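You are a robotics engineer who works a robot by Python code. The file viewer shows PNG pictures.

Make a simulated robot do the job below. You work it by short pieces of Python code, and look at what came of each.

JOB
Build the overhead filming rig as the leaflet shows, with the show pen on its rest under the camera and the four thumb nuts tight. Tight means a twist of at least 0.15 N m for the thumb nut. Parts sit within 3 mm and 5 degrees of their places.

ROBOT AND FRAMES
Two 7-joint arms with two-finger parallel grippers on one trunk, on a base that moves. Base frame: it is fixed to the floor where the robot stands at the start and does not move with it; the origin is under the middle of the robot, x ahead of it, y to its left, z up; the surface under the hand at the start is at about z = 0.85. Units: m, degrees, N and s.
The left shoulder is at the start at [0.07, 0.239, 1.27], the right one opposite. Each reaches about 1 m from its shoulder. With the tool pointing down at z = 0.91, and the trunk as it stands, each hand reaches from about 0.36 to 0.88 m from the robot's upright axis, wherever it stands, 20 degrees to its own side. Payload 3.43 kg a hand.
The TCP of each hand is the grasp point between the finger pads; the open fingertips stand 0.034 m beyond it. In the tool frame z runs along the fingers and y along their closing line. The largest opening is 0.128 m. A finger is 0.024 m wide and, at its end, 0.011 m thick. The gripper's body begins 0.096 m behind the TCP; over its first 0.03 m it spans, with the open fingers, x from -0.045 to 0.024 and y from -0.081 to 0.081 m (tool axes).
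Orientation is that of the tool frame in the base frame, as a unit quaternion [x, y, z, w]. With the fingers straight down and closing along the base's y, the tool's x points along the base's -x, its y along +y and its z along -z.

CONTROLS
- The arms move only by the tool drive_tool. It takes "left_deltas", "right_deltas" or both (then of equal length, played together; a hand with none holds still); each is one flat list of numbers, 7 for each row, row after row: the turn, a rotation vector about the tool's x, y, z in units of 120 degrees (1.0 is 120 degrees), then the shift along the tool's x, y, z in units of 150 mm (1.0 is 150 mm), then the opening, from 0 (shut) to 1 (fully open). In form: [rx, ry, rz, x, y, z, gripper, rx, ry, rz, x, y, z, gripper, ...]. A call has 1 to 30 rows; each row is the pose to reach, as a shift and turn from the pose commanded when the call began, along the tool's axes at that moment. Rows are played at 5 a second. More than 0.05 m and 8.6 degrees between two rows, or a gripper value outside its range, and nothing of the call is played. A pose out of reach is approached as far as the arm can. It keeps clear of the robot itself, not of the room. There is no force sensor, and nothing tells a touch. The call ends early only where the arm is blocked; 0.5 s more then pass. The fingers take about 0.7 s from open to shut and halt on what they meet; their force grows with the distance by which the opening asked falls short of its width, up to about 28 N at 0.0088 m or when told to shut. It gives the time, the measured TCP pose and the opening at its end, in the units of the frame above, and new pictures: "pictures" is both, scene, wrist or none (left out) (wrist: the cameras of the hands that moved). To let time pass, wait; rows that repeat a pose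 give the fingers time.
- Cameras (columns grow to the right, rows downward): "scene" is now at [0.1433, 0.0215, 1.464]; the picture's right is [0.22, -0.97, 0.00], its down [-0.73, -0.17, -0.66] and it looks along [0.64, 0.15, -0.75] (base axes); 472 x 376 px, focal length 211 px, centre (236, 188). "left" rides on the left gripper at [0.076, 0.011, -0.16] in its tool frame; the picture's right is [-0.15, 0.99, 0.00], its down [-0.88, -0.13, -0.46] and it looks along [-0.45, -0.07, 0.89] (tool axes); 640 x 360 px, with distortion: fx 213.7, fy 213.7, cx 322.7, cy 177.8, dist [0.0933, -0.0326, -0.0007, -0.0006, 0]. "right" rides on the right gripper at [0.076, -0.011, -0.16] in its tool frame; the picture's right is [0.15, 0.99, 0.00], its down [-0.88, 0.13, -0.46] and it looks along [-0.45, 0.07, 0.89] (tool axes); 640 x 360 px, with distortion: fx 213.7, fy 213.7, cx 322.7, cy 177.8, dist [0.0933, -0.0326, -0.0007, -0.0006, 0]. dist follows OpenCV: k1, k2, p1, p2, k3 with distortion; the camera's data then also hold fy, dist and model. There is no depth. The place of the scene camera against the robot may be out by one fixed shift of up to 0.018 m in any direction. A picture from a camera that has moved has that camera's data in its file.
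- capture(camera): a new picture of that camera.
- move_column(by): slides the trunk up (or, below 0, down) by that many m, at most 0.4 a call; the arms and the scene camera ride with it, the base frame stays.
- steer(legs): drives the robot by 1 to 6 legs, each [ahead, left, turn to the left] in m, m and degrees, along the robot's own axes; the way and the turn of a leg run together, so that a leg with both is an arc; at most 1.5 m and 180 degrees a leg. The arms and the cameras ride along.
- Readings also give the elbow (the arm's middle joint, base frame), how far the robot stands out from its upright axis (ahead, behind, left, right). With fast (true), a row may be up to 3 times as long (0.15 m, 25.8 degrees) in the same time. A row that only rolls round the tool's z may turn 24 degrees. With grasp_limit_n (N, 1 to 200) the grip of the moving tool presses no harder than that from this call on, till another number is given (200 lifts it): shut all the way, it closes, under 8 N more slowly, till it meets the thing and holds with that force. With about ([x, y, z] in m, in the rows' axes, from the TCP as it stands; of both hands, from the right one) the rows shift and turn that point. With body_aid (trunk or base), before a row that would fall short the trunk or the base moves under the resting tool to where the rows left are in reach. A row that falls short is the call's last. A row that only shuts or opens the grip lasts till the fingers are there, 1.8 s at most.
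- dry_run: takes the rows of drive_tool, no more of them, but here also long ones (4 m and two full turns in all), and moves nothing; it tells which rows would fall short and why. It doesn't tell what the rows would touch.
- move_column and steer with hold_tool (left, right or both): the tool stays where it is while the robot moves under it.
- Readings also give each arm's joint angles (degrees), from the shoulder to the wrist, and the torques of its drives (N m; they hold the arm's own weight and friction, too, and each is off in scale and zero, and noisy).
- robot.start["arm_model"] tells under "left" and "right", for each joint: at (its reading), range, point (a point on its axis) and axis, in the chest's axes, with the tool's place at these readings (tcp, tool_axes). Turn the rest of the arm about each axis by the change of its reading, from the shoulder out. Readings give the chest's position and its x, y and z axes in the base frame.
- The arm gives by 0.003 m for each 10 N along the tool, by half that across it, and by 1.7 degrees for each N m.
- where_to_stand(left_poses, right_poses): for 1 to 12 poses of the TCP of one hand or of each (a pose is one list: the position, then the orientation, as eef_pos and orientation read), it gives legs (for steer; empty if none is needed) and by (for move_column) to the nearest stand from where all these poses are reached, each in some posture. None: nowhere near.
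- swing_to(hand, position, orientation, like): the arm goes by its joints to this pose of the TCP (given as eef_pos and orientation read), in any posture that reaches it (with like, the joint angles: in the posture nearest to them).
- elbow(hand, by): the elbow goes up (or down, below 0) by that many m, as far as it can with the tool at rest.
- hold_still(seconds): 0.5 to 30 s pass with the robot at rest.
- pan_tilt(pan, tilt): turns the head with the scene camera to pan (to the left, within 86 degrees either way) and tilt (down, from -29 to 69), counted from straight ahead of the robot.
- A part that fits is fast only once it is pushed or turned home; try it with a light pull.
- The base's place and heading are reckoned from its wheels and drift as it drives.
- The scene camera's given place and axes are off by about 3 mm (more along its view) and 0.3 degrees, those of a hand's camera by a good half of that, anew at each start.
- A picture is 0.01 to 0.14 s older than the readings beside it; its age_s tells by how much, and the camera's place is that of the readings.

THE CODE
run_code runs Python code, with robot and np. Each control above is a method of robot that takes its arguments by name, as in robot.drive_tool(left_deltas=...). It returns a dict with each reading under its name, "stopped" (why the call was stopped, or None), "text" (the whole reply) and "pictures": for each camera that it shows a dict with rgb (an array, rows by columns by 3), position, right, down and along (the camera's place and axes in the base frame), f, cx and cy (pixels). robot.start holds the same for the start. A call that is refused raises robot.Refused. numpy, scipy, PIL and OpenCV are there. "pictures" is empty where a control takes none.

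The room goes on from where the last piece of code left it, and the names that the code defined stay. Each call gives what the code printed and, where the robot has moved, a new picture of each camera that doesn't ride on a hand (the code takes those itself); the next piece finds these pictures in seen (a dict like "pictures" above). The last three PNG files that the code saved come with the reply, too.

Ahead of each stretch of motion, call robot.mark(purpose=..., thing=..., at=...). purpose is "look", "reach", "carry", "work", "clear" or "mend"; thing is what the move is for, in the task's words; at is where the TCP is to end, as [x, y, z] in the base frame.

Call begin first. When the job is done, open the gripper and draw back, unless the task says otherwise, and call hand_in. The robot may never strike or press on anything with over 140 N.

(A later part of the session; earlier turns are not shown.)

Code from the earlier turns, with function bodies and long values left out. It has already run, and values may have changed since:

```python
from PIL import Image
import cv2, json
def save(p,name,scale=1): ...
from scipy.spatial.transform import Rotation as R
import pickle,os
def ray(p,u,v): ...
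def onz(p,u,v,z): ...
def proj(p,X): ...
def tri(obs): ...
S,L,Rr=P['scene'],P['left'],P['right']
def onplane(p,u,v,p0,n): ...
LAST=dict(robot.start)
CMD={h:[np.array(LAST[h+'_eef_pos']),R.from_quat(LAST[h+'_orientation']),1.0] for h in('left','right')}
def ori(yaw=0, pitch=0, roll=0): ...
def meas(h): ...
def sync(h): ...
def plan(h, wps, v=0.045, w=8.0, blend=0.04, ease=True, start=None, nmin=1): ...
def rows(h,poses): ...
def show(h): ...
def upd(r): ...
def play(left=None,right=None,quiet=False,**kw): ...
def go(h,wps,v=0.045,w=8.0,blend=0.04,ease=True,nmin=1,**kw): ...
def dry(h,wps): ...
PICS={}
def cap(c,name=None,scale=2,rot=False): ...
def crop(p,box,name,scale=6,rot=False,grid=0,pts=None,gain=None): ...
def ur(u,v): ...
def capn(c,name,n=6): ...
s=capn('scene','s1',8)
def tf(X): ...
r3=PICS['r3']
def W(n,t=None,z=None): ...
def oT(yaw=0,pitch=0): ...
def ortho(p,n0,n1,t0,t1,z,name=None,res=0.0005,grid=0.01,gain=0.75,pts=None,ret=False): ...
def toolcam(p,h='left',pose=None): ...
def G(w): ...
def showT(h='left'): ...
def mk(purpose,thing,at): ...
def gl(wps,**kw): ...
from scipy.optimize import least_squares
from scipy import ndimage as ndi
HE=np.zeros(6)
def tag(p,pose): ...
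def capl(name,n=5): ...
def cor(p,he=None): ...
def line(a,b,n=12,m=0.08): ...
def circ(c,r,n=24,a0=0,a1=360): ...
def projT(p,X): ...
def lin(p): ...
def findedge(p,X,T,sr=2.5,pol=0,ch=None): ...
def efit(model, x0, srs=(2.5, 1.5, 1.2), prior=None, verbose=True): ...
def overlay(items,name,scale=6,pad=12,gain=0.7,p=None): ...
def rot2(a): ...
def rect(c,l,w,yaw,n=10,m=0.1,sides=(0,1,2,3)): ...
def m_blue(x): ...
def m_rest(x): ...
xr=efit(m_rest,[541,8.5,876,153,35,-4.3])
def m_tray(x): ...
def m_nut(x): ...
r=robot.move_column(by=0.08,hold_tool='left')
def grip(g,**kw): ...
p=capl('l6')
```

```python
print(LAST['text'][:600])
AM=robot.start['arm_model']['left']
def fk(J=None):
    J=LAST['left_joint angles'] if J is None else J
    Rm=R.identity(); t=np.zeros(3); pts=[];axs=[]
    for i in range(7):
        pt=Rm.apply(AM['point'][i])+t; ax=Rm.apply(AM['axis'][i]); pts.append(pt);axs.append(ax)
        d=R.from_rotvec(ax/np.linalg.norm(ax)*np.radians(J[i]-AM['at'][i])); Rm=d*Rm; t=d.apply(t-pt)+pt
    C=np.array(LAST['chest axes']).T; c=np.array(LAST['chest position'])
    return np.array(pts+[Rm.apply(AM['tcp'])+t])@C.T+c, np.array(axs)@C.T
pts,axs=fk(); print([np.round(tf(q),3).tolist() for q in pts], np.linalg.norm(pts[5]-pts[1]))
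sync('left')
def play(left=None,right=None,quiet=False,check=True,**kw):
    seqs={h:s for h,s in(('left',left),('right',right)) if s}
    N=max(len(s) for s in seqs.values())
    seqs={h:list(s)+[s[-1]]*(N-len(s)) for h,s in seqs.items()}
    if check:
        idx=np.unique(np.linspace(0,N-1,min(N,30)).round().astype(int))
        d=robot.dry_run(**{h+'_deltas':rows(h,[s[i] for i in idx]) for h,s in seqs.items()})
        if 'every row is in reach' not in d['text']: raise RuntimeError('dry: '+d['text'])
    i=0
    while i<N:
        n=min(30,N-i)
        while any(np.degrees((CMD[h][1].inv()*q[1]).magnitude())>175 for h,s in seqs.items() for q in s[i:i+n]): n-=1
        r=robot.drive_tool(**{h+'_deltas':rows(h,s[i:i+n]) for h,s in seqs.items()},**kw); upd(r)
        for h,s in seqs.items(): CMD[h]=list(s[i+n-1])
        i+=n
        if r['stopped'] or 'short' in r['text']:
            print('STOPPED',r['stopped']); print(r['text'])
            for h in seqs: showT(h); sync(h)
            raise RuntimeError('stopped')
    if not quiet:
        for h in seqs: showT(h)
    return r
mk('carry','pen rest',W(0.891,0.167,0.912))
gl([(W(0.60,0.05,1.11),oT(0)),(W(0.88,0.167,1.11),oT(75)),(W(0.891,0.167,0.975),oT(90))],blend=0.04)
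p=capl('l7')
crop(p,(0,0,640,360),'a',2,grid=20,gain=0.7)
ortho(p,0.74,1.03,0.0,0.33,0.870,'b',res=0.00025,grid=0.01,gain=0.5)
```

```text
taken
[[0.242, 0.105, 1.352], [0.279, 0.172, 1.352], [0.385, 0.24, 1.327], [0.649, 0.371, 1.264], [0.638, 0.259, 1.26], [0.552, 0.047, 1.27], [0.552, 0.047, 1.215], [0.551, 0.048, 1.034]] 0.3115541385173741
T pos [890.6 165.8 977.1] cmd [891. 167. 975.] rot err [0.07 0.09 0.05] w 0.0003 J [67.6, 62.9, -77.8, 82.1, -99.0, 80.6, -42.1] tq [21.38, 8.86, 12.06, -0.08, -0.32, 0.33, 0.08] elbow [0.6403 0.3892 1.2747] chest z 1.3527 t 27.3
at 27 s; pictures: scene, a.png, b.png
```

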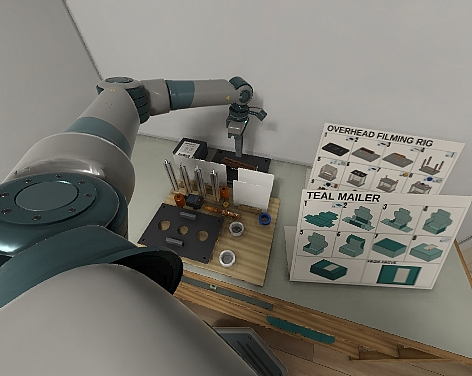

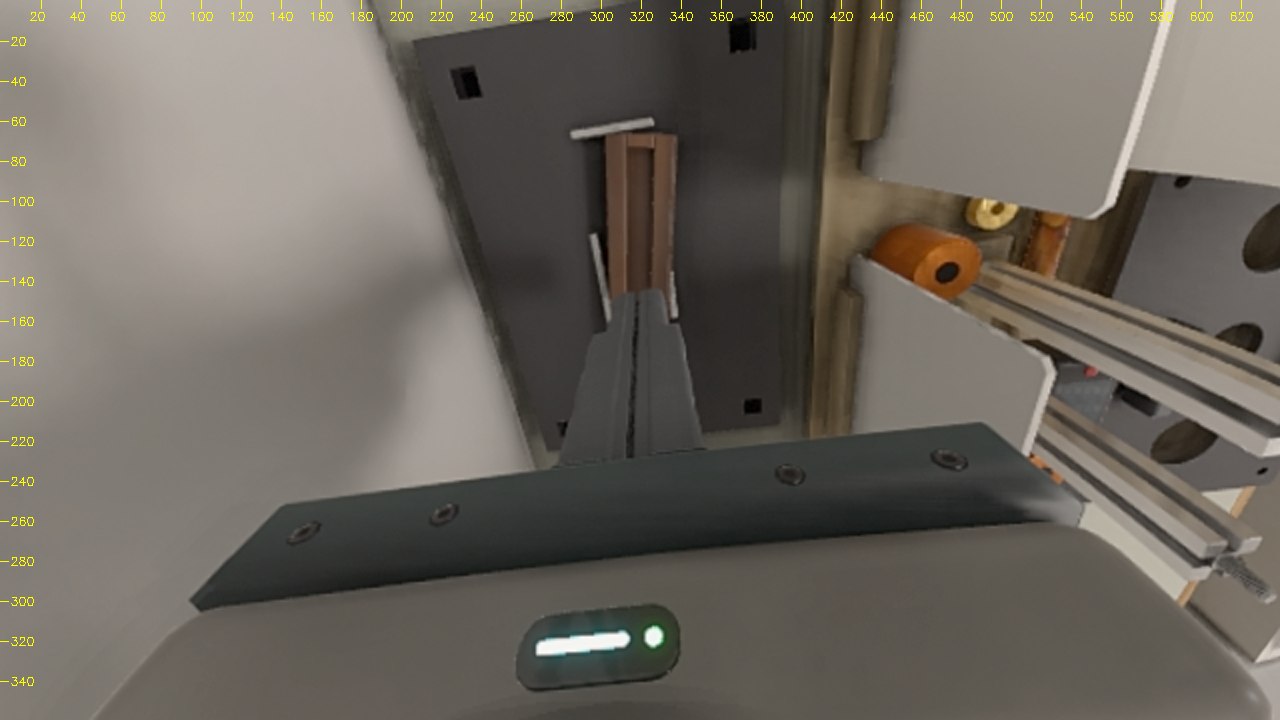

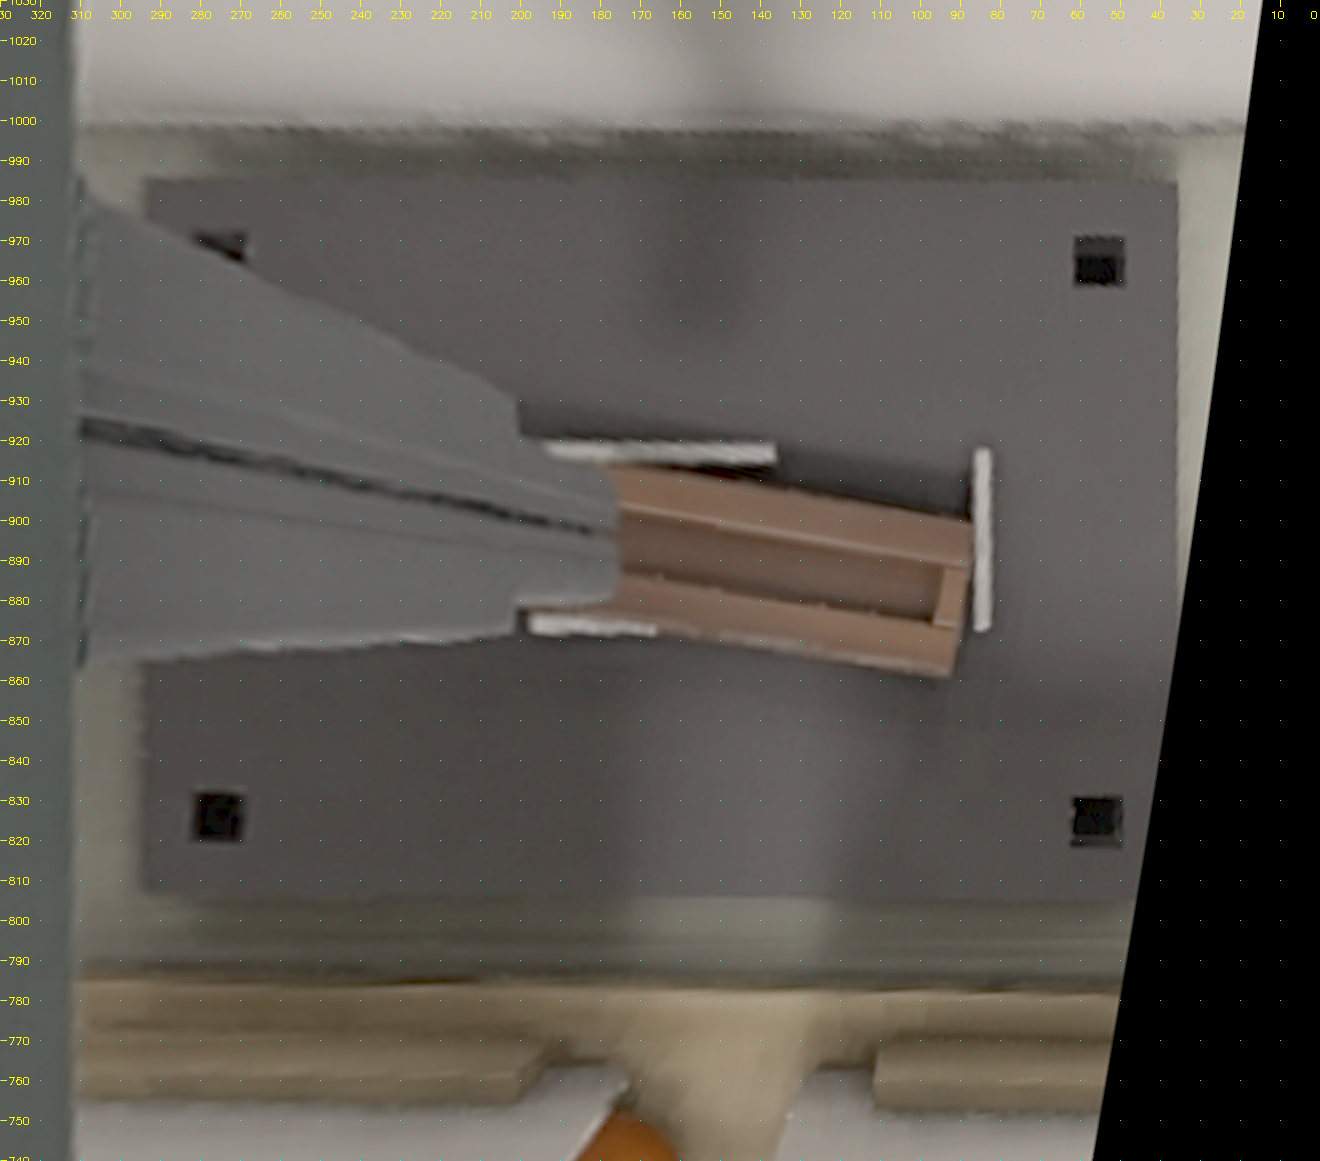

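```python
def side(ims,name):
    H=max(i.shape[0] for i in ims); Image.fromarray(np.hstack([np.pad(i,((0,H-i.shape[0]),(0,4),(0,0))) for i in ims])).save(name+'.png')
def cr(p,box,scale=6,**kw):
    if isinstance(p,str): p=cor(p)
    crop(p,box,'/tmp/x',scale,**kw); return np.array(Image.open('/tmp/x.png'))
side([cr(k,(270,50,370,235),5,gain=0.55,grid=10) for k in('l5','l6','l7')],'a')
side([cr(L,(55,85,135,190),8,gain=0.55),cr(r3,(410,0,505,95),8,gain=0.55)],'b')
s3=capn('scene','s3',5)
side([cr(s,(270,195,305,252),14,gain=0.55),cr(s3,(205,135,280,185),12,gain=0.55)],'c')
```

```text
at 27 s; pictures: b.png, x.png, c.png
```

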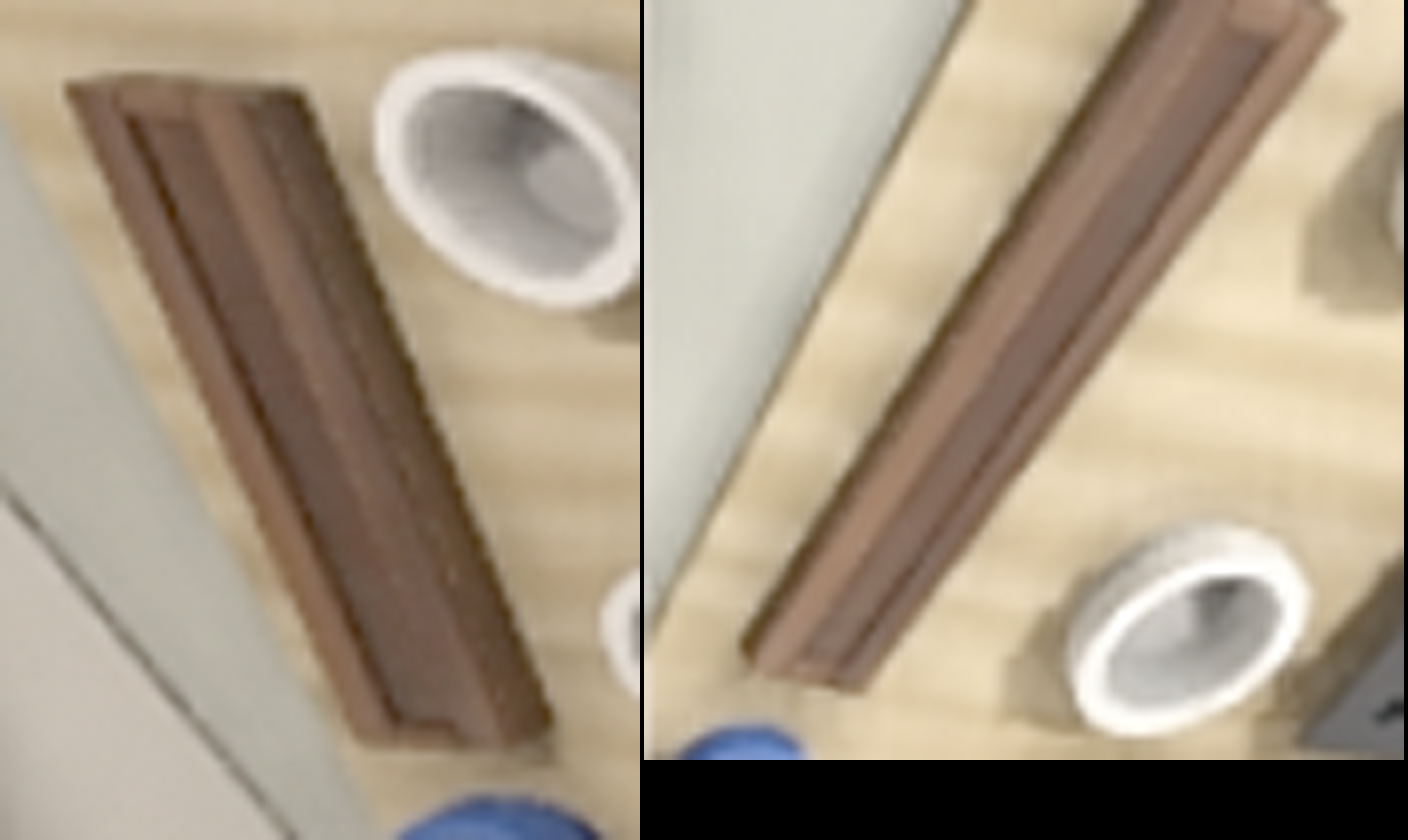

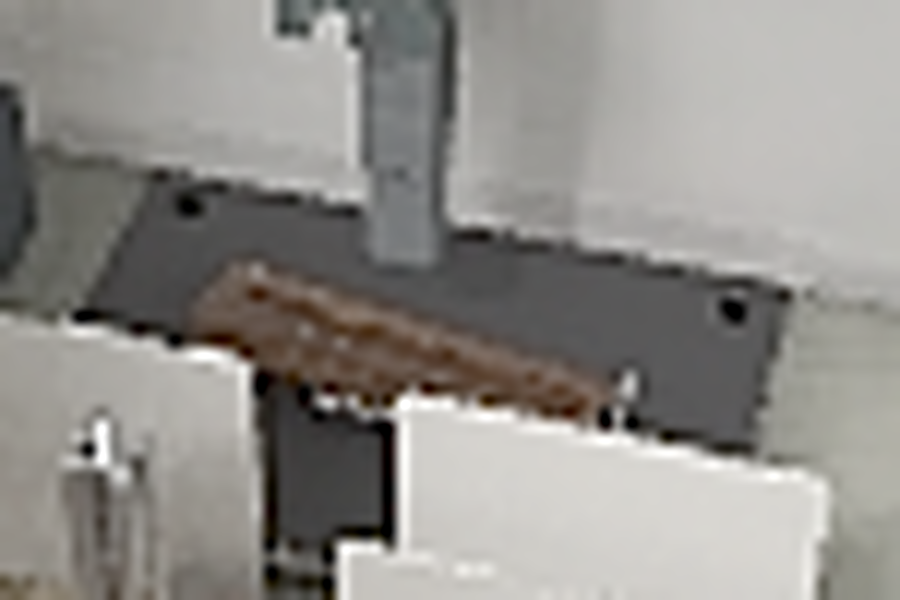

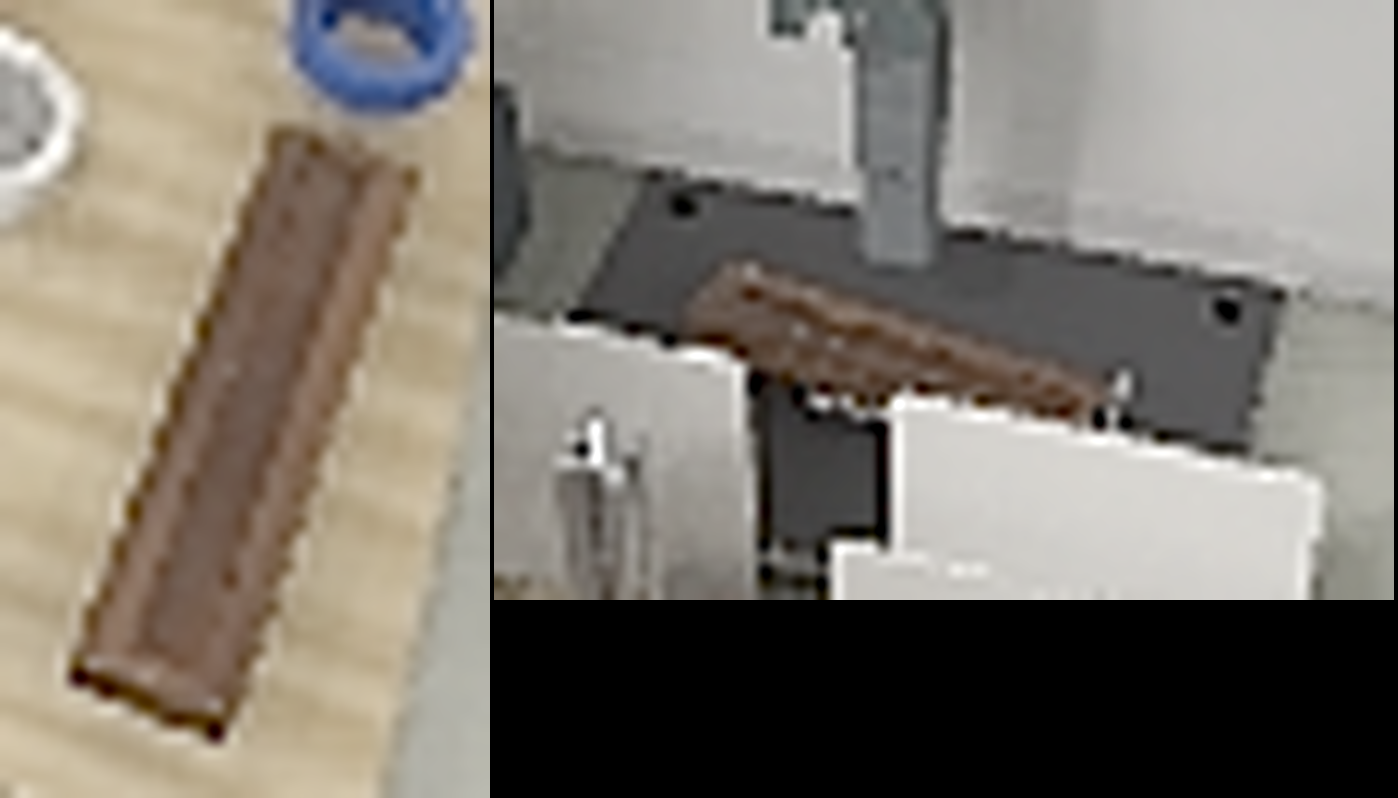

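View /workdir/runs/start0/a.png

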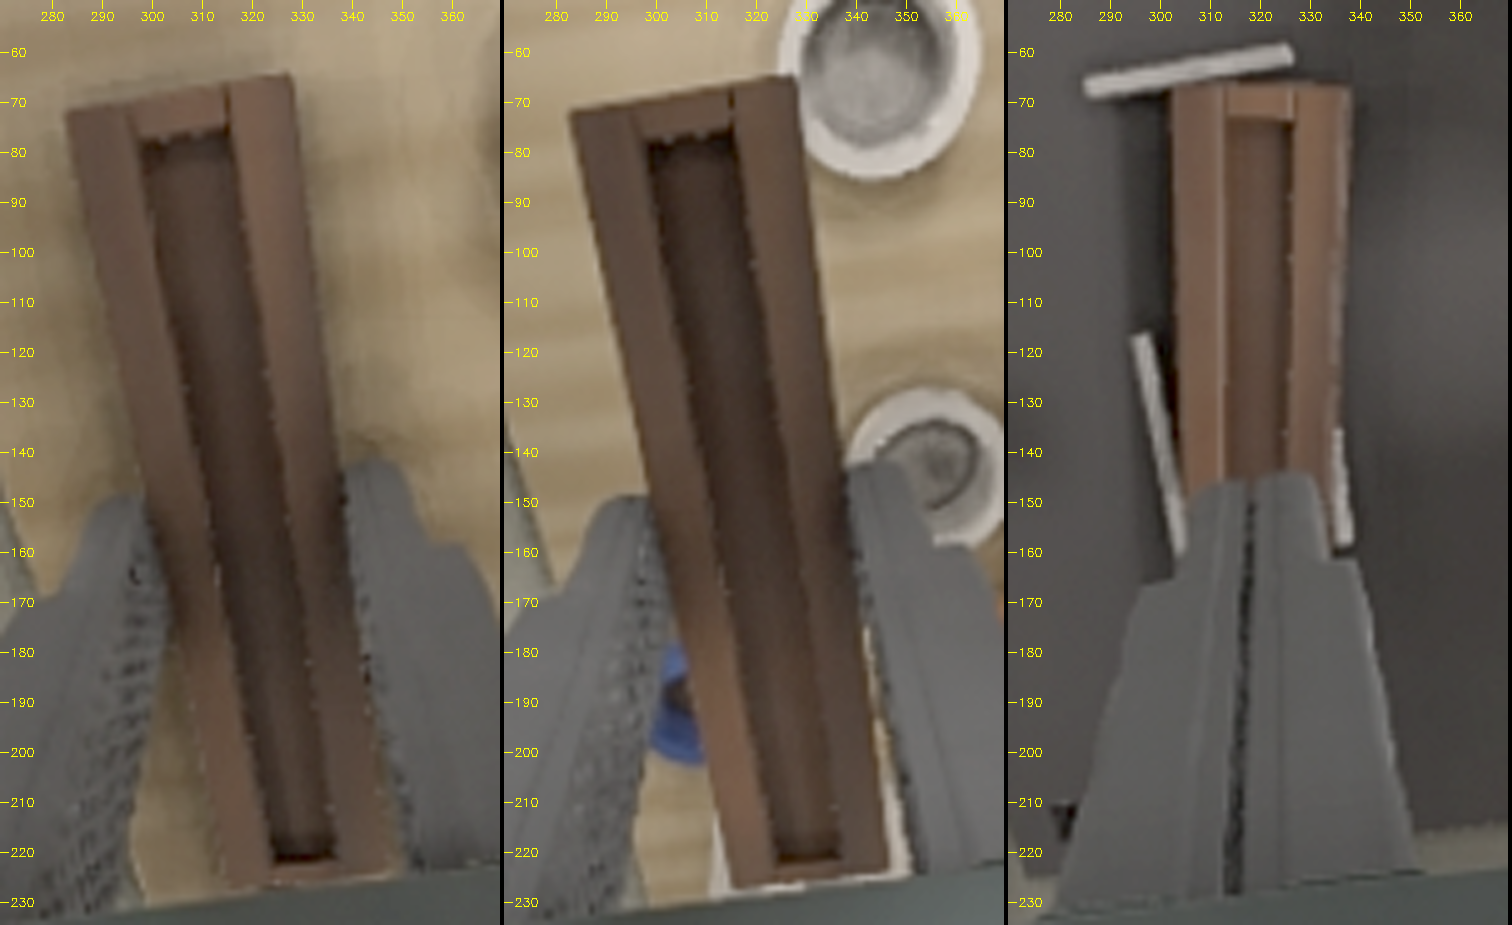

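```python
def cr(p,box,scale=6,rot=False,grid=10,pts=None,gain=0.6):
    if isinstance(p,str): p=cor(p)
    x0,y0,x1,y1=[int(b) for b in box]; x0=max(x0,0);y0=max(y0,0)
    a=(255*(p['rgb'][y0:y1,x0:x1]/255.)**gain).astype(np.uint8)
    im=cv2.resize(a,None,fx=scale,fy=scale,interpolation=cv2.INTER_CUBIC)
    if pts is not None:
        for u,v in np.atleast_2d(pts):
            if abs(u)<2000 and abs(v)<2000: cv2.circle(im,(int((u-x0+.5)*scale),int((v-y0+.5)*scale)),1,(255,0,0),-1)
    if grid:
        for x in range((x0//grid+1)*grid,x1,grid):
            X=int((x-x0+.5)*scale); cv2.line(im,(X,0),(X,8),(255,255,0),1); cv2.putText(im,str(x),(X-12,20),0,0.4,(255,255,0),1)
        for y in range((y0//grid+1)*grid,y1,grid):
            Y=int((y-y0+.5)*scale); cv2.line(im,(0,Y),(8,Y),(255,255,0),1); cv2.putText(im,str(y),(10,Y+4),0,0.4,(255,255,0),1)
    return np.ascontiguousarray(im[::-1,::-1]) if rot else im
for k in ('l2','l3','l4','l5','l6','l7'):
    q=toolcam(PICS[k],pose=PICS[k]['pose']); print(k,q['position']*1000,q['right'],q['along'])
def sq(c,a,yaw=0,n=4,m=0.25): 
    e=rect(c,a,a,yaw,n,m); return np.concatenate([x[0] for x in e]),np.concatenate([x[1] for x in e])
def sock(b,i):  # b: n,t,z,yaw,dn,dt ; i: FR,FL,BR,BL
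    sn,st={'FR':(-1,-1),'FL':(-1,1),'BR':(1,-1),'BL':(1,1)}[i]
    return np.array(b[:3])+rot2(b[3])@np.array([sn*b[4]/2,st*b[5]/2,0])
# single-picture fits
for k,ids in(('l2',['FR','FL','BR','BL']),('l7',['FR','FL','BR'])):
    p=cor(k)
    efit(lambda x:[(p,*sq(sock([x[0],x[1],869.5,x[2],x[3],x[4]],i),x[5],x[2]),dict(pol=0)) for i in ids],[892.5 if k=='l2' else 895.5,167 if k=='l2' else 166,0,140,220,12.5])
for k in('l3','l6'):
    p=cor(k)
    for c in([534,196,880,20.5],[533,270,880,17.5],[533,340,880,20.5],[604,157,880,3.5],[463,159,880,3.5]):
        x=efit(lambda x:[(p,*circ([x[0],x[1],880],x[2],24),{})],[c[0],c[1],c[3]],srs=(5,3,1.5))
```

```text
l2 [  76.7149   11.0261 -157.4621] [-0.1458  0.9893 -0.0002] [-0.4499 -0.0661  0.8906]
l3 [  73.8182   11.3799 -159.202 ] [-0.1469  0.9891  0.003 ] [-0.4507 -0.0696  0.89  ]
l4 [  74.8849   11.7961 -159.9465] [-0.1474  0.9891 -0.0014] [-0.4517 -0.0661  0.8898]
l5 [  75.2468   11.6653 -159.6603] [-0.1491  0.9888 -0.002 ] [-0.4513 -0.0664  0.89  ]
l6 [  73.6081   12.2141 -159.9525] [-0.1464  0.9892  0.0003] [-0.4506 -0.0668  0.8903]
l7 [  76.4597   11.6263 -158.1827] [-0.1487  0.9889  0.0014] [-0.4492 -0.0688  0.8908]
fit [892.41 167.72  -0.24 139.3  219.46  13.25] sd [0.1  0.13 0.04 0.19 0.25 0.12] med res 0.14 n=64
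fit [895.28 165.44  -0.26 140.43 220.07  13.17] sd [0.06 0.09 0.03 0.11 0.17 0.07] med res 0.13 n=48
fit [532.88 197.45  21.46] sd [0.07 0.06 0.05] med res 0.10 n=21
fit [533.56 269.35  18.5 ] sd [0.08 0.07 0.05] med res 0.13 n=24
fit [534.32 341.57  21.43] sd [0.15 0.12 0.09] med res 0.17 n=23
fit [607.15 158.22   0.07] sd [0.15 0.23 0.12] med res 0.18 n=22
fit [462.5  160.07   3.95] sd [0.05 0.05 0.03] med res 0.10 n=24
fit [532.9  198.29  21.4 ] sd [0.13 0.12 0.09] med res 0.16 n=23
fit [533.49 270.7   18.49] sd [0.1  0.09 0.06] med res 0.13 n=24
fit [534.36 343.05  21.53] sd [0.14 0.13 0.09] med res 0.18 n=24
fit [602.91 159.22   3.93] sd [0.05 0.05 0.03] med res 0.06 n=24
fit [462.1  160.91   4.11] sd [0.02 0.02 0.01] med res 0.04 n=24
at 27 s; pictures: none, as the robot has not moved
```

```python
for k in ('l4','l5'):
    p=cor(k); print(tf(p['position'])*1000, p['along'])
    efit(lambda x:[(p,*circ([x[0],x[1],884],x[2],30),{})],[481,91,25],srs=(5,3,1.5))
def shifted(k,he,d):
    q=dict(cor(k,he)); q['position']=q['position']+W(np.array(d[:3])/1000.)
    if len(d)>3:
        rr=R.from_rotvec(np.radians(d[3:6]))
        for a in('right','down','along'): q[a]=rr.apply(q[a])
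    return q
def heof(v): return np.r_[np.array(v[:3])/1000,np.radians(v[3:6])]
for k,c in(('l2',[720,182,910,15]),('l7',[722,181,910,15]),('l7',[683,158,871,11]),('l6',[683,158,871,11]),('l6',[481,91,884,25]),('l3',[481,91,884,25]),('l6',[587,91,884,25]),('l2',[587,91,884,25])):
    p=cor(k); print(k,end=' ')
    efit(lambda x:[(p,*circ([x[0],x[1],c[2]],x[2],30),{})],[c[0],c[1],c[3]],srs=(5,3,1.5))
side([cr('l7',(420,70,560,160),8)],'a')
```

```text
[ 465.5709   30.59   1061.8004] [ 0.4274 -0.1651 -0.8889]
fit [481.3   91.73  25.26] sd [0.02 0.02 0.02] med res 0.08 n=29
[ 465.1898   30.4326 1061.504 ] [ 0.4254 -0.1634 -0.8902]
fit [480.61  91.88  25.19] sd [0.03 0.03 0.02] med res 0.09 n=29
l2 fit [720.34 182.39  11.78] sd [0.48 0.5  0.33] med res 0.36 n=18
l7 fit [720.61 180.26  17.05] sd [0.35 0.5  0.29] med res 0.45 n=20
l7 fit [683.27 161.91   6.81] sd [0.34 0.44 0.28] med res 0.35 n=23
l6 fit [685.66 161.3   10.79] sd [0.09 0.1  0.07] med res 0.10 n=30
l6 fit [484.1   92.72  22.27] sd [0.3  0.35 0.22] med res 0.32 n=26
l3 fit [481.44  90.54  25.11] sd [0.1  0.11 0.08] med res 0.19 n=30
l6 fit [590.03  90.25  26.36] sd [0.39 0.42 0.33] med res 0.22 n=19
l2 fit [582.06  92.13  24.58] sd [0.65 0.62 0.7 ] med res 0.16 n=9
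at 27 s; pictures: a.png
```

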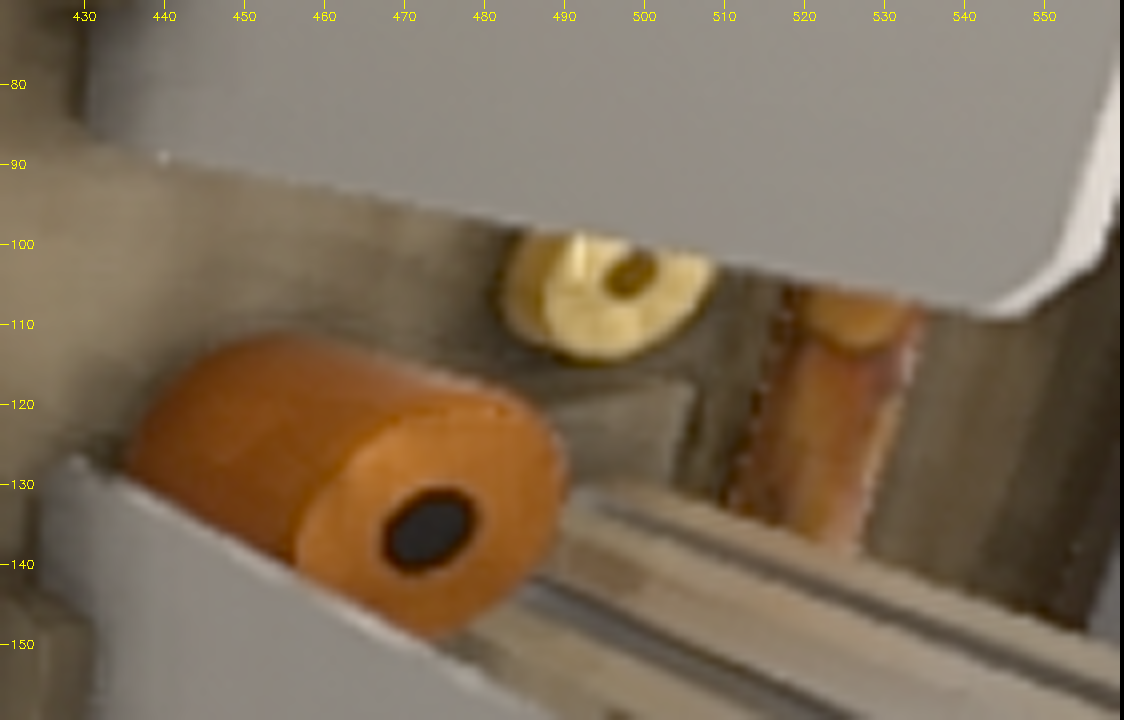

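```python
OBS={}  # (pic,feature)->uv
def obs_circ(k,f,c,r,srs=(4,2,1.2),a0=0,a1=360,**o):
    p=cor(k); x=efit(lambda x:[(p,*circ([x[0],x[1],c[2]],x[2],28,a0,a1),o)],[c[0],c[1],r],srs=srs,verbose=False)
    OBS[(k,f)]=projT(p,[x[0],x[1],c[2]]); print(k,f,np.round(x,2)); return x
def obs_sq(k,f,c,a=13.2,yaw=-0.25,srs=(2,1.5,1.2)):
    p=cor(k); x=efit(lambda x:[(p,*sq([x[0],x[1],c[2]],x[2],yaw,5),{})],[c[0],c[1],a],srs=srs,verbose=False)
    OBS[(k,f)]=projT(p,[x[0],x[1],c[2]]); print(k,f,np.round(x,2)); return x
def onzT(p,u,v,z):
    if isinstance(p,str): p=cor(p)
    return tf(onz(p,u,v,z/1000))*1000
for i in ['FR','FL','BR','BL']: obs_sq('l2',i,sock([892.4,167.7,869.5,-.24,139.3,219.5],i))
for i in ['FR','FL','BR']: obs_sq('l7',i,sock([895.3,165.4,869.5,-.26,140.4,220],i))
for k in('l3','l6'):
    obs_circ(k,'h1',[532.9,198,880],21.4,(2,1.2));obs_circ(k,'h2',[533.5,270,880],18.5,(2,1.2));obs_circ(k,'h3',[534.3,342,880],21.4,(2,1.2))
    obs_circ(k,'hFR',[462.3,160.5,880],4,(1.5,1.2));obs_circ(k,'hBR',[603,158.8,880],4,(1.5,1.2))
for k in('l3','l4','l5','l6'): obs_circ(k,'cup1',[481.3,91.3,884],25.2,(2,1.2),a0=-20,a1=200)
obs_circ('l2','lamp2',onzT('l2',388,44,910),4.7,(1.5,1.2)); obs_circ('l7','lamp2',onzT('l7',473.2,135.7,910),4.7,(1.5,1.2))
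obs_circ('l2','nut1',onzT('l2',356.2,29,871),11,(1.5,1.2)); obs_circ('l6','nut1',[685.6,161.3,871],11,(1.5,1.2)); OBS[('l7','nut1')]=np.array([498.4,103.8])
obs_circ('l2','blue',[656,4,882.6],21.6,(2,1.2),ch=[-1,0,1]);obs_circ('l3','blue',[655,4.5,882.6],21.6,(2,1.2),a0=-80,a1=80,ch=[-1,0,1])
obs_circ('l3','lamp1',onzT('l3',593,179.5,910),4.7,(1.5,1.2)); obs_circ('l6','lamp1',onzT('l6',541.5,155.3,910),4.7,(1.5,1.2))
NOM=dict(position=np.array([0.076,0.011,-0.16]))
def BA(extra=None,verbose=True):
    ks=sorted({k for k,f in OBS}); fs=sorted({f for k,f in OBS})
    X0=[]
    for f in fs:
        o=[(cor(k),*OBS[(k,f)]) for k in ks if (k,f) in OBS]
        X0.append(tf(tri(o)[0])*1000 if len(o)>1 else onzT(*o[0],869.5))
    x0=np.r_[HE[:3]*1000,np.degrees(HE[3:]),np.zeros(6*len(ks)),np.ravel(X0)]
    def un(x): return x[:6],dict(zip(ks,x[6:6+6*len(ks)].reshape(-1,6))),dict(zip(fs,x[6+6*len(ks):].reshape(-1,3)))
    def res(x):
        he,D,F=un(x); out=[he/np.array([2,2,2.5,.2,.2,.2])]
        cams={k:shifted(k,heof(he),D[k]) for k in ks}
        out+=[D[k]/np.array([.8,.8,.8,.1,.1,.1]) for k in ks]
        out+=[(projT(cams[k],F[f])-uv)/0.2 for (k,f),uv in OBS.items()]
        if extra: out+=extra(he,F)
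        return np.concatenate([np.atleast_1d(o) for o in out])
    s=least_squares(res,x0,loss='soft_l1',f_scale=2); he,D,F=un(s.x); sd=np.sqrt(np.diag(np.linalg.pinv(s.jac.T@s.jac)))
    if verbose:
        print('HE',he.round(2),sd[:6].round(2),'cost',s.cost)
        for k in ks: print(k,D[k].round(2))
        for f in fs: print(f,F[f].round(1),un(sd)[2][f].round(1))
    return he,D,F
def ex(he,F):
    d=lambda a,b:np.linalg.norm(F[a]-F[b])
    return [(d('FR','FL')-220)/.2,(d('BR','BL')-220)/.2,(d('FR','BR')-140)/.2,(d('FL','BL')-140)/.2,(d('hFR','hBR')-140)/.2]+[(F[a][2]-F['FR'][2])/.4 for a in('FL','BR','BL')]+[(F['lamp1'][2]-F['lamp2'][2])/.4]
he,D,F=BA(ex)
```

```text
l2 FR [822.35  58.56  12.21]
l2 FL [823.17 277.67  13.54]
l2 BR [961.17  57.94  12.33]
l2 BL [962.74 277.25  13.35]
l7 FR [824.5   55.65  13.16]
l7 FL [825.71 275.78  13.25]
l7 BR [964.98  55.16  13.16]
l3 h1 [532.81 197.43  21.46]
l3 h2 [533.58 269.36  18.5 ]
l3 h3 [534.17 341.57  21.41]
l3 hFR [462.49 160.07   3.95]
l3 hBR [602.87 158.55   3.79]
l6 h1 [533.07 198.41  21.47]
l6 h2 [533.48 270.77  18.45]
l6 h3 [534.34 343.03  21.58]
l6 hFR [462.1  160.91   4.11]
l6 hBR [602.91 159.22   3.93]
l3 cup1 [481.48  90.93  24.91]
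l4 cup1 [481.35  91.79  25.23]
l5 cup1 [480.63  91.97  25.15]
l6 cup1 [481.27  91.71  24.89]
l2 lamp2 [725.91 179.91   5.92]
l7 lamp2 [732.19 177.84   5.93]
l2 nut1 [683.31 160.62  10.84]
l6 nut1 [685.66 161.3   10.79]
l2 blue [655.96   4.99  21.66]
l3 blue [655.44   3.69  21.48]
l3 lamp1 [643.06 326.04   6.1 ]
l6 lamp1 [644.61 329.52   6.18]
HE [-0.29  1.82  0.01 -0.01 -0.13  0.05] [0.98 0.93 2.5  0.13 0.12 0.15] cost 8.214470816214632
l2 [ 0.71  0.14  0.94 -0.03 -0.08 -0.06]
l3 [-0.49  0.27  0.07  0.04  0.04 -0.02]
l4 [-0.22 -0.12 -0.06 -0.01  0.01  0.  ]
l5 [ 0.38 -0.27 -0.06 -0.02 -0.02 -0.01]
l6 [-0.27 -0.11 -0.68 -0.03  0.06  0.02]
l7 [-0.06  0.09 -0.13  0.04  0.    0.05]
BL [966.  276.5 870.3] [0.9 1.1 2.6]
BR [964.7  56.5 870.1] [0.9 1.1 2.6]
FL [825.9 276.9 870.2] [0.9 0.8 2.6]
FR [824.7  57.  870.2] [0.9 0.8 2.6]
blue [657.8   3.5 879.7] [0.9 0.9 2.8]
cup1 [481.7  91.1 885. ] [0.9 1.1 3.8]
h1 [533.1 197.1 881.2] [0.9 1.5 3.3]
h2 [534.  269.6 880.3] [0.9 1.8 3.2]
h3 [534.5 340.4 881.6] [1.  2.2 3.2]
hBR [602.8 158.2 881.2] [0.9 0.9 2.7]
hFR [462.8 159.9 881.1] [0.8 1.4 3.5]
lamp1 [647.6 333.  905.1] [1.1 1.2 2.7]
lamp2 [729.  180.8 905.1] [0.8 0.7 2.7]
nut1 [686.  160.5 870.6] [0.8 0.7 2.7]
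at 27 s; pictures: none, as the robot has not moved
```

```python
HE=heof([-0.3,1.8,0.8,0,-0.13,0.05])
p=cor('l7')
BASE=efit(lambda x:[(p,*sq(sock([x[0],x[1],870,x[2],140,220],i),13.2,x[2]),{}) for i in ['FR','FL','BR']],[895.3,166.5,-.25])
def m_r7(x,z=891):
    M=rot2(x[2]); c=np.array([x[0],x[1],z]); P=lambda a,b:c+M@np.array([a,b,0])
    return [(p,*line(P(-76,-x[3]/2),P(-76,x[3]/2),8),{}),(p,*line(P(-76,x[3]/2),P(-20,x[3]/2),10),{}),(p,*line(P(-76,-x[3]/2),P(-35,-x[3]/2),10),{})]
x7=efit(m_r7,[891,166,82.5,35.5],srs=(3,2,1.2))
side([cr(p,(275,50,350,170),8,pts=np.concatenate([projT(p,i[1]) for i in m_r7(x7)]))],'a')
```

```text
fit [895.48 166.42  -0.3 ] sd [0.08 0.06 0.04] med res 0.16 n=48
fit [892.31 165.07  80.61  35.69] sd [0.17 0.1  0.19 0.09] med res 0.11 n=26
at 27 s; pictures: a.png
```

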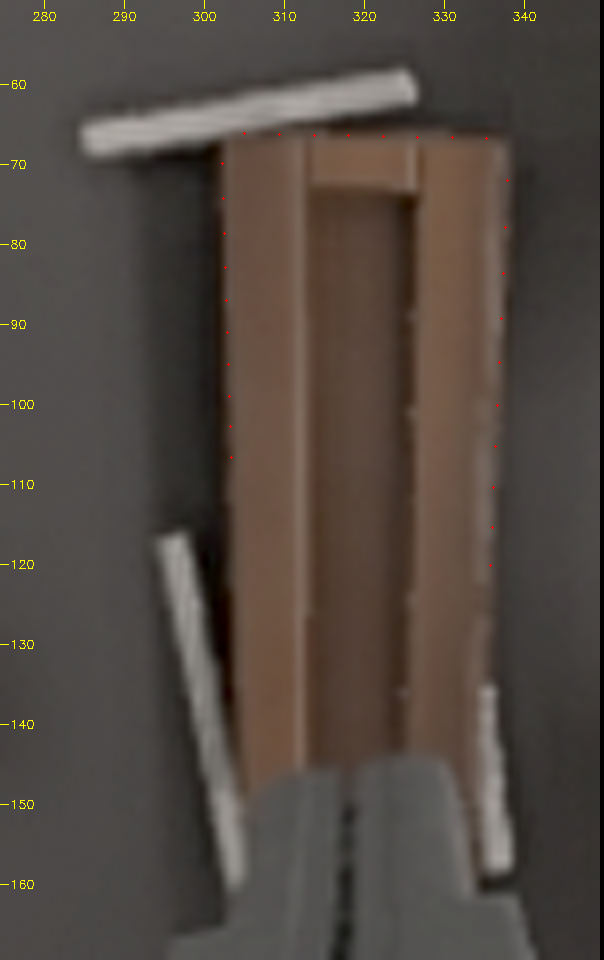

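```python
mk('mend','pen rest',W(0.8925,0.1652,0.910))
gl([(W(0.8925,0.1652,0.95),oT(82),G(0.058)),(W(0.8925,0.1652,0.910),oT(81),G(0.058))],v=0.02,grasp_limit_n=200)
p=capl('l8')
side([cr(p,(240,20,400,235),5),ortho(p,0.85,0.94,0.06,0.27,0.889,res=0.00025,grid=0.01,gain=0.5)],'a')
```

```text
T pos [891.2 164.1 914.2] cmd [892.5 165.2 910. ] rot err [-0.08 -0.4  -0.17] w 0.0578 J [62.6, 60.1, -79.1, 77.4, -100.7, 73.9, -52.7] tq [20.68, 8.97, 11.28, -0.17, -0.36, 0.13, -0.01] elbow [0.6426 0.376  1.2477] chest z 1.3527 t 28.9
at 29 s; pictures: scene, a.png
```

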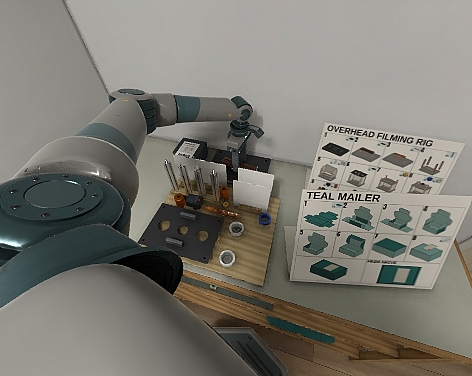

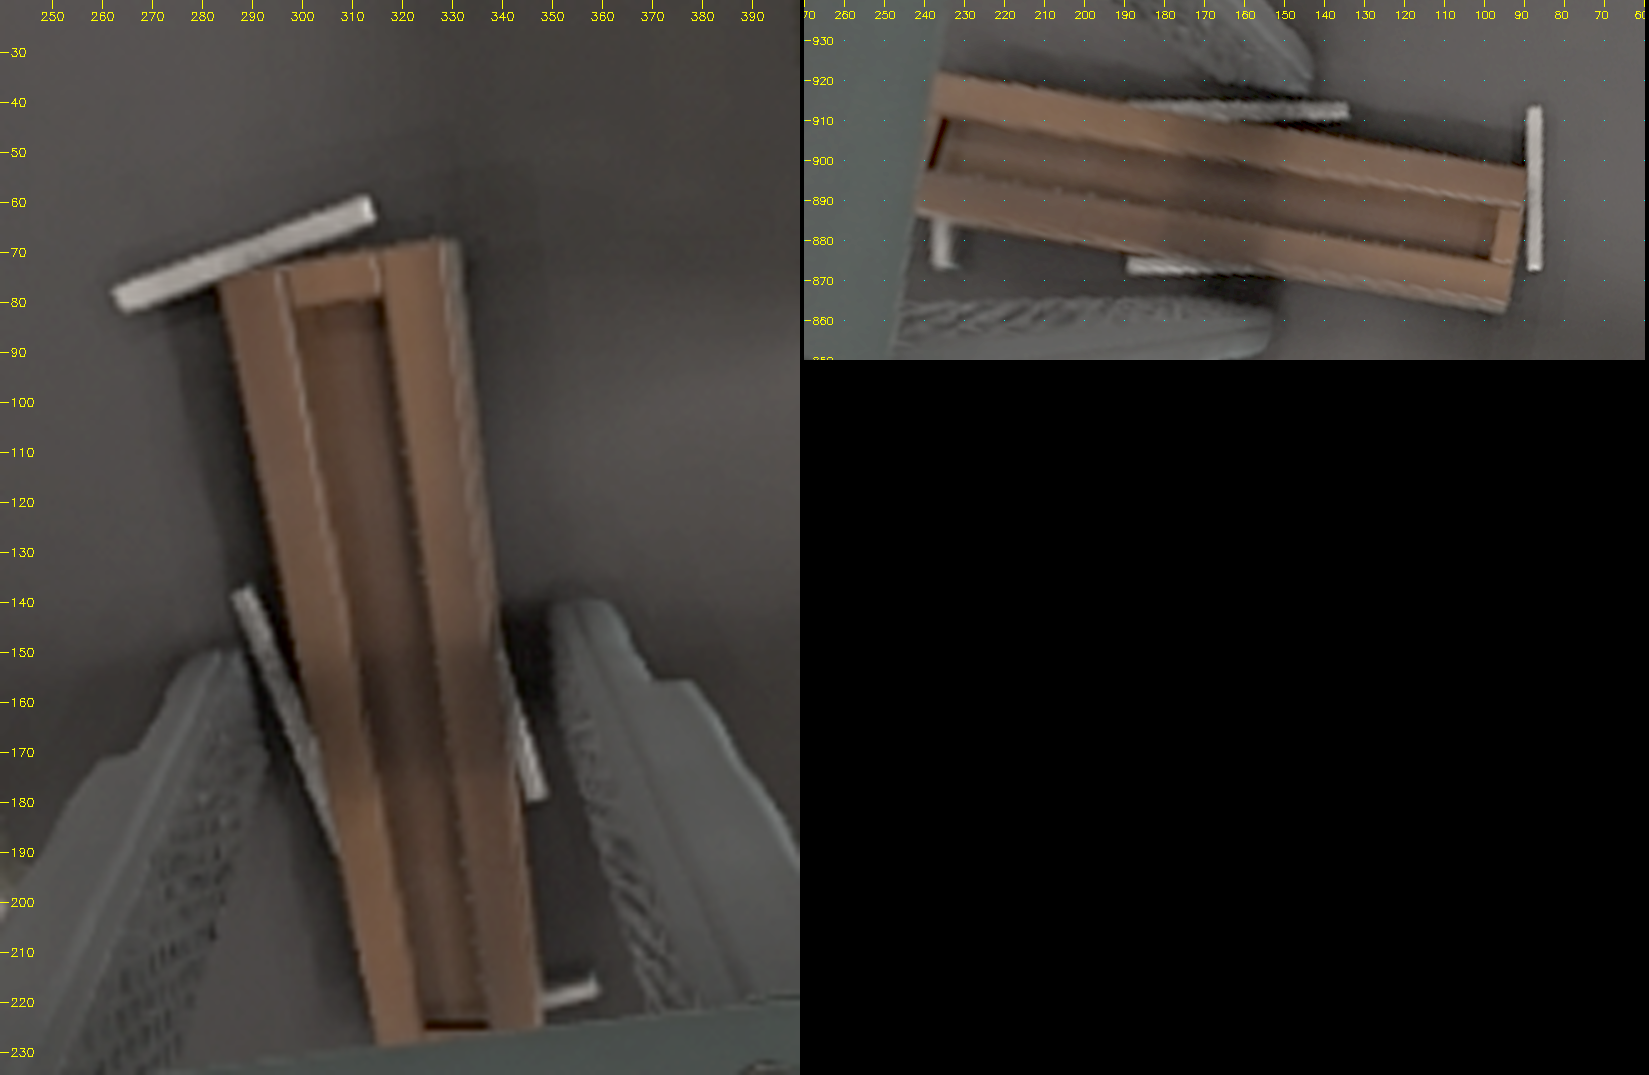

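```python
showT()
def campose(p):
    p=p.get('raw',p); Mc=np.c_[p['right'],p['down'],p['along']]
    Mt=np.c_[[-0.1474,0.9891,0],[-0.8809,-0.1313,-0.4547],[-0.4506,-0.0672,0.8902]]
    u,_,vt=np.linalg.svd(Mc@np.linalg.inv(Mt)); r=R.from_matrix(u@vt)
    return p['position']-r.apply([0.0755,0.0115,-0.1595]),r
for k in('l2','l3','l4','l5','l6','l7','l8'):
    pos,r=campose(PICS[k]); print(k,(tf(pos)*1000).round(1),(tf(PICS[k]['pose'][0])*1000).round(1),np.degrees((r*PICS[k]['pose'][1].inv()).as_rotvec()).round(2))
def ribs(b,zr):
    M=rot2(b[2]); P=lambda a,c:np.array([b[0],b[1],zr])+M@np.array([a,c,0]); return P
p=cor('l8')
# rib top edges in l7 and l8
def m_rib(x):
    P=ribs(BASE,x[0]); out=[]
    for k,d in(('l7',[0,0,0]),('l8',x[4:7])):
        q=shifted(k,HE,d)
        out+=[(q,*line(P(-20,-x[1]),P(20,-x[1]),8),{}),(q,*line(P(-20,-x[1]-x[2]),P(0,-x[1]-x[2]),6),{}),(q,*line(P(x[3],-81.8),P(x[3],-80.2),2),{}),(q,*line(P(-x[3],-81.8),P(-x[3],-80.2),2),{}),(q,*line(P(19.5+x[2],-28),P(19.5+x[2],5),6),{})]
        if k=='l8': out+=[(q,*line(P(-20,x[1]+x[2]),P(-10,x[1]+x[2]),3),{})]
    return out
xx=efit(m_rib,[874,79,4,22.5,0,0,0],prior=[3,3,1,3,2,2,3],srs=(2,1.5,1.2))
side([cr(p,(240,20,400,235),5,pts=np.concatenate([projT(i[0],i[1]) for i in m_rib(xx)[5:]]))],'a')
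```

```text
T pos [891.2 164.1 914.2] cmd [892.5 165.2 910. ] rot err [-0.08 -0.4  -0.17] w 0.0578 J [62.6, 60.1, -79.1, 77.4, -100.7, 73.9, -52.7] tq [20.68, 8.97, 11.28, -0.17, -0.36, 0.13, -0.01] elbow [0.6426 0.376  1.2477] chest z 1.3527 t 28.9
l2 [ 750.5   42.3 1115. ] [ 751.7   42.  1117.1] [0.03 0.01 0.09]
l3 [551.4  20.7 983.2] [549.6  21.3 983.4] [-0.18 -0.01  0.03]
l4 [540.4  11.4 902.6] [539.5  11.  902. ] [ 0.04 -0.11  0.  ]
l5 [539.6  11.6 902. ] [539.1  11.3 901.8] [ 0.08 -0.1  -0.1 ]
l6 [ 555.5   46.8 1033.2] [ 553.5   46.2 1032.7] [-0.02 -0.02  0.06]
l7 [890.8 164.6 975.7] [890.6 165.8 977.1] [-0.07 -0.06 -0.07]
l8 [892.3 164.  911.1] [891.2 164.1 914.2] [0.05 0.06 0.09]
fit [874.3   79.45   3.31  21.94  -0.28  -1.63   1.91] sd [0.49 0.04 0.04 0.05 0.05 0.04 0.47] med res 0.08 n=58
at 29 s; pictures: a.png
```

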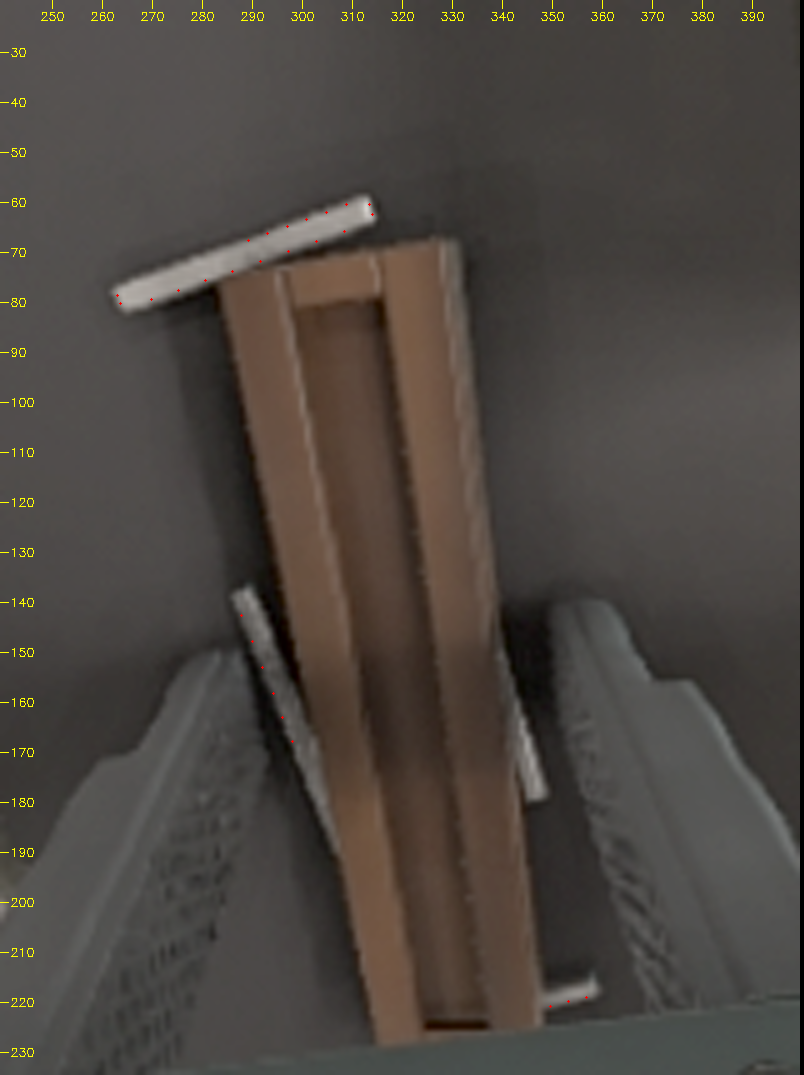

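```python
mk('mend','pen rest',W(0.8925,0.1652,0.910))
grip(0)
p=capl('l9')
side([cr('l5',(240,20,400,235),5),cr(p,(240,20,400,235),5)],'a')
```

```text
T pos [890.9 164.  914. ] cmd [892.5 165.2 910. ] rot err [0.08 0.08 0.15] w 0.036 J [62.7, 59.9, -79.1, 76.8, -100.4, 74.3, -52.8] tq [21.81, 9.38, 12.03, -0.8, -0.72, -0.37, -0.09] elbow [0.6397 0.3746 1.2432] chest z 1.3527 t 29.8
at 30 s; pictures: scene, a.png
```

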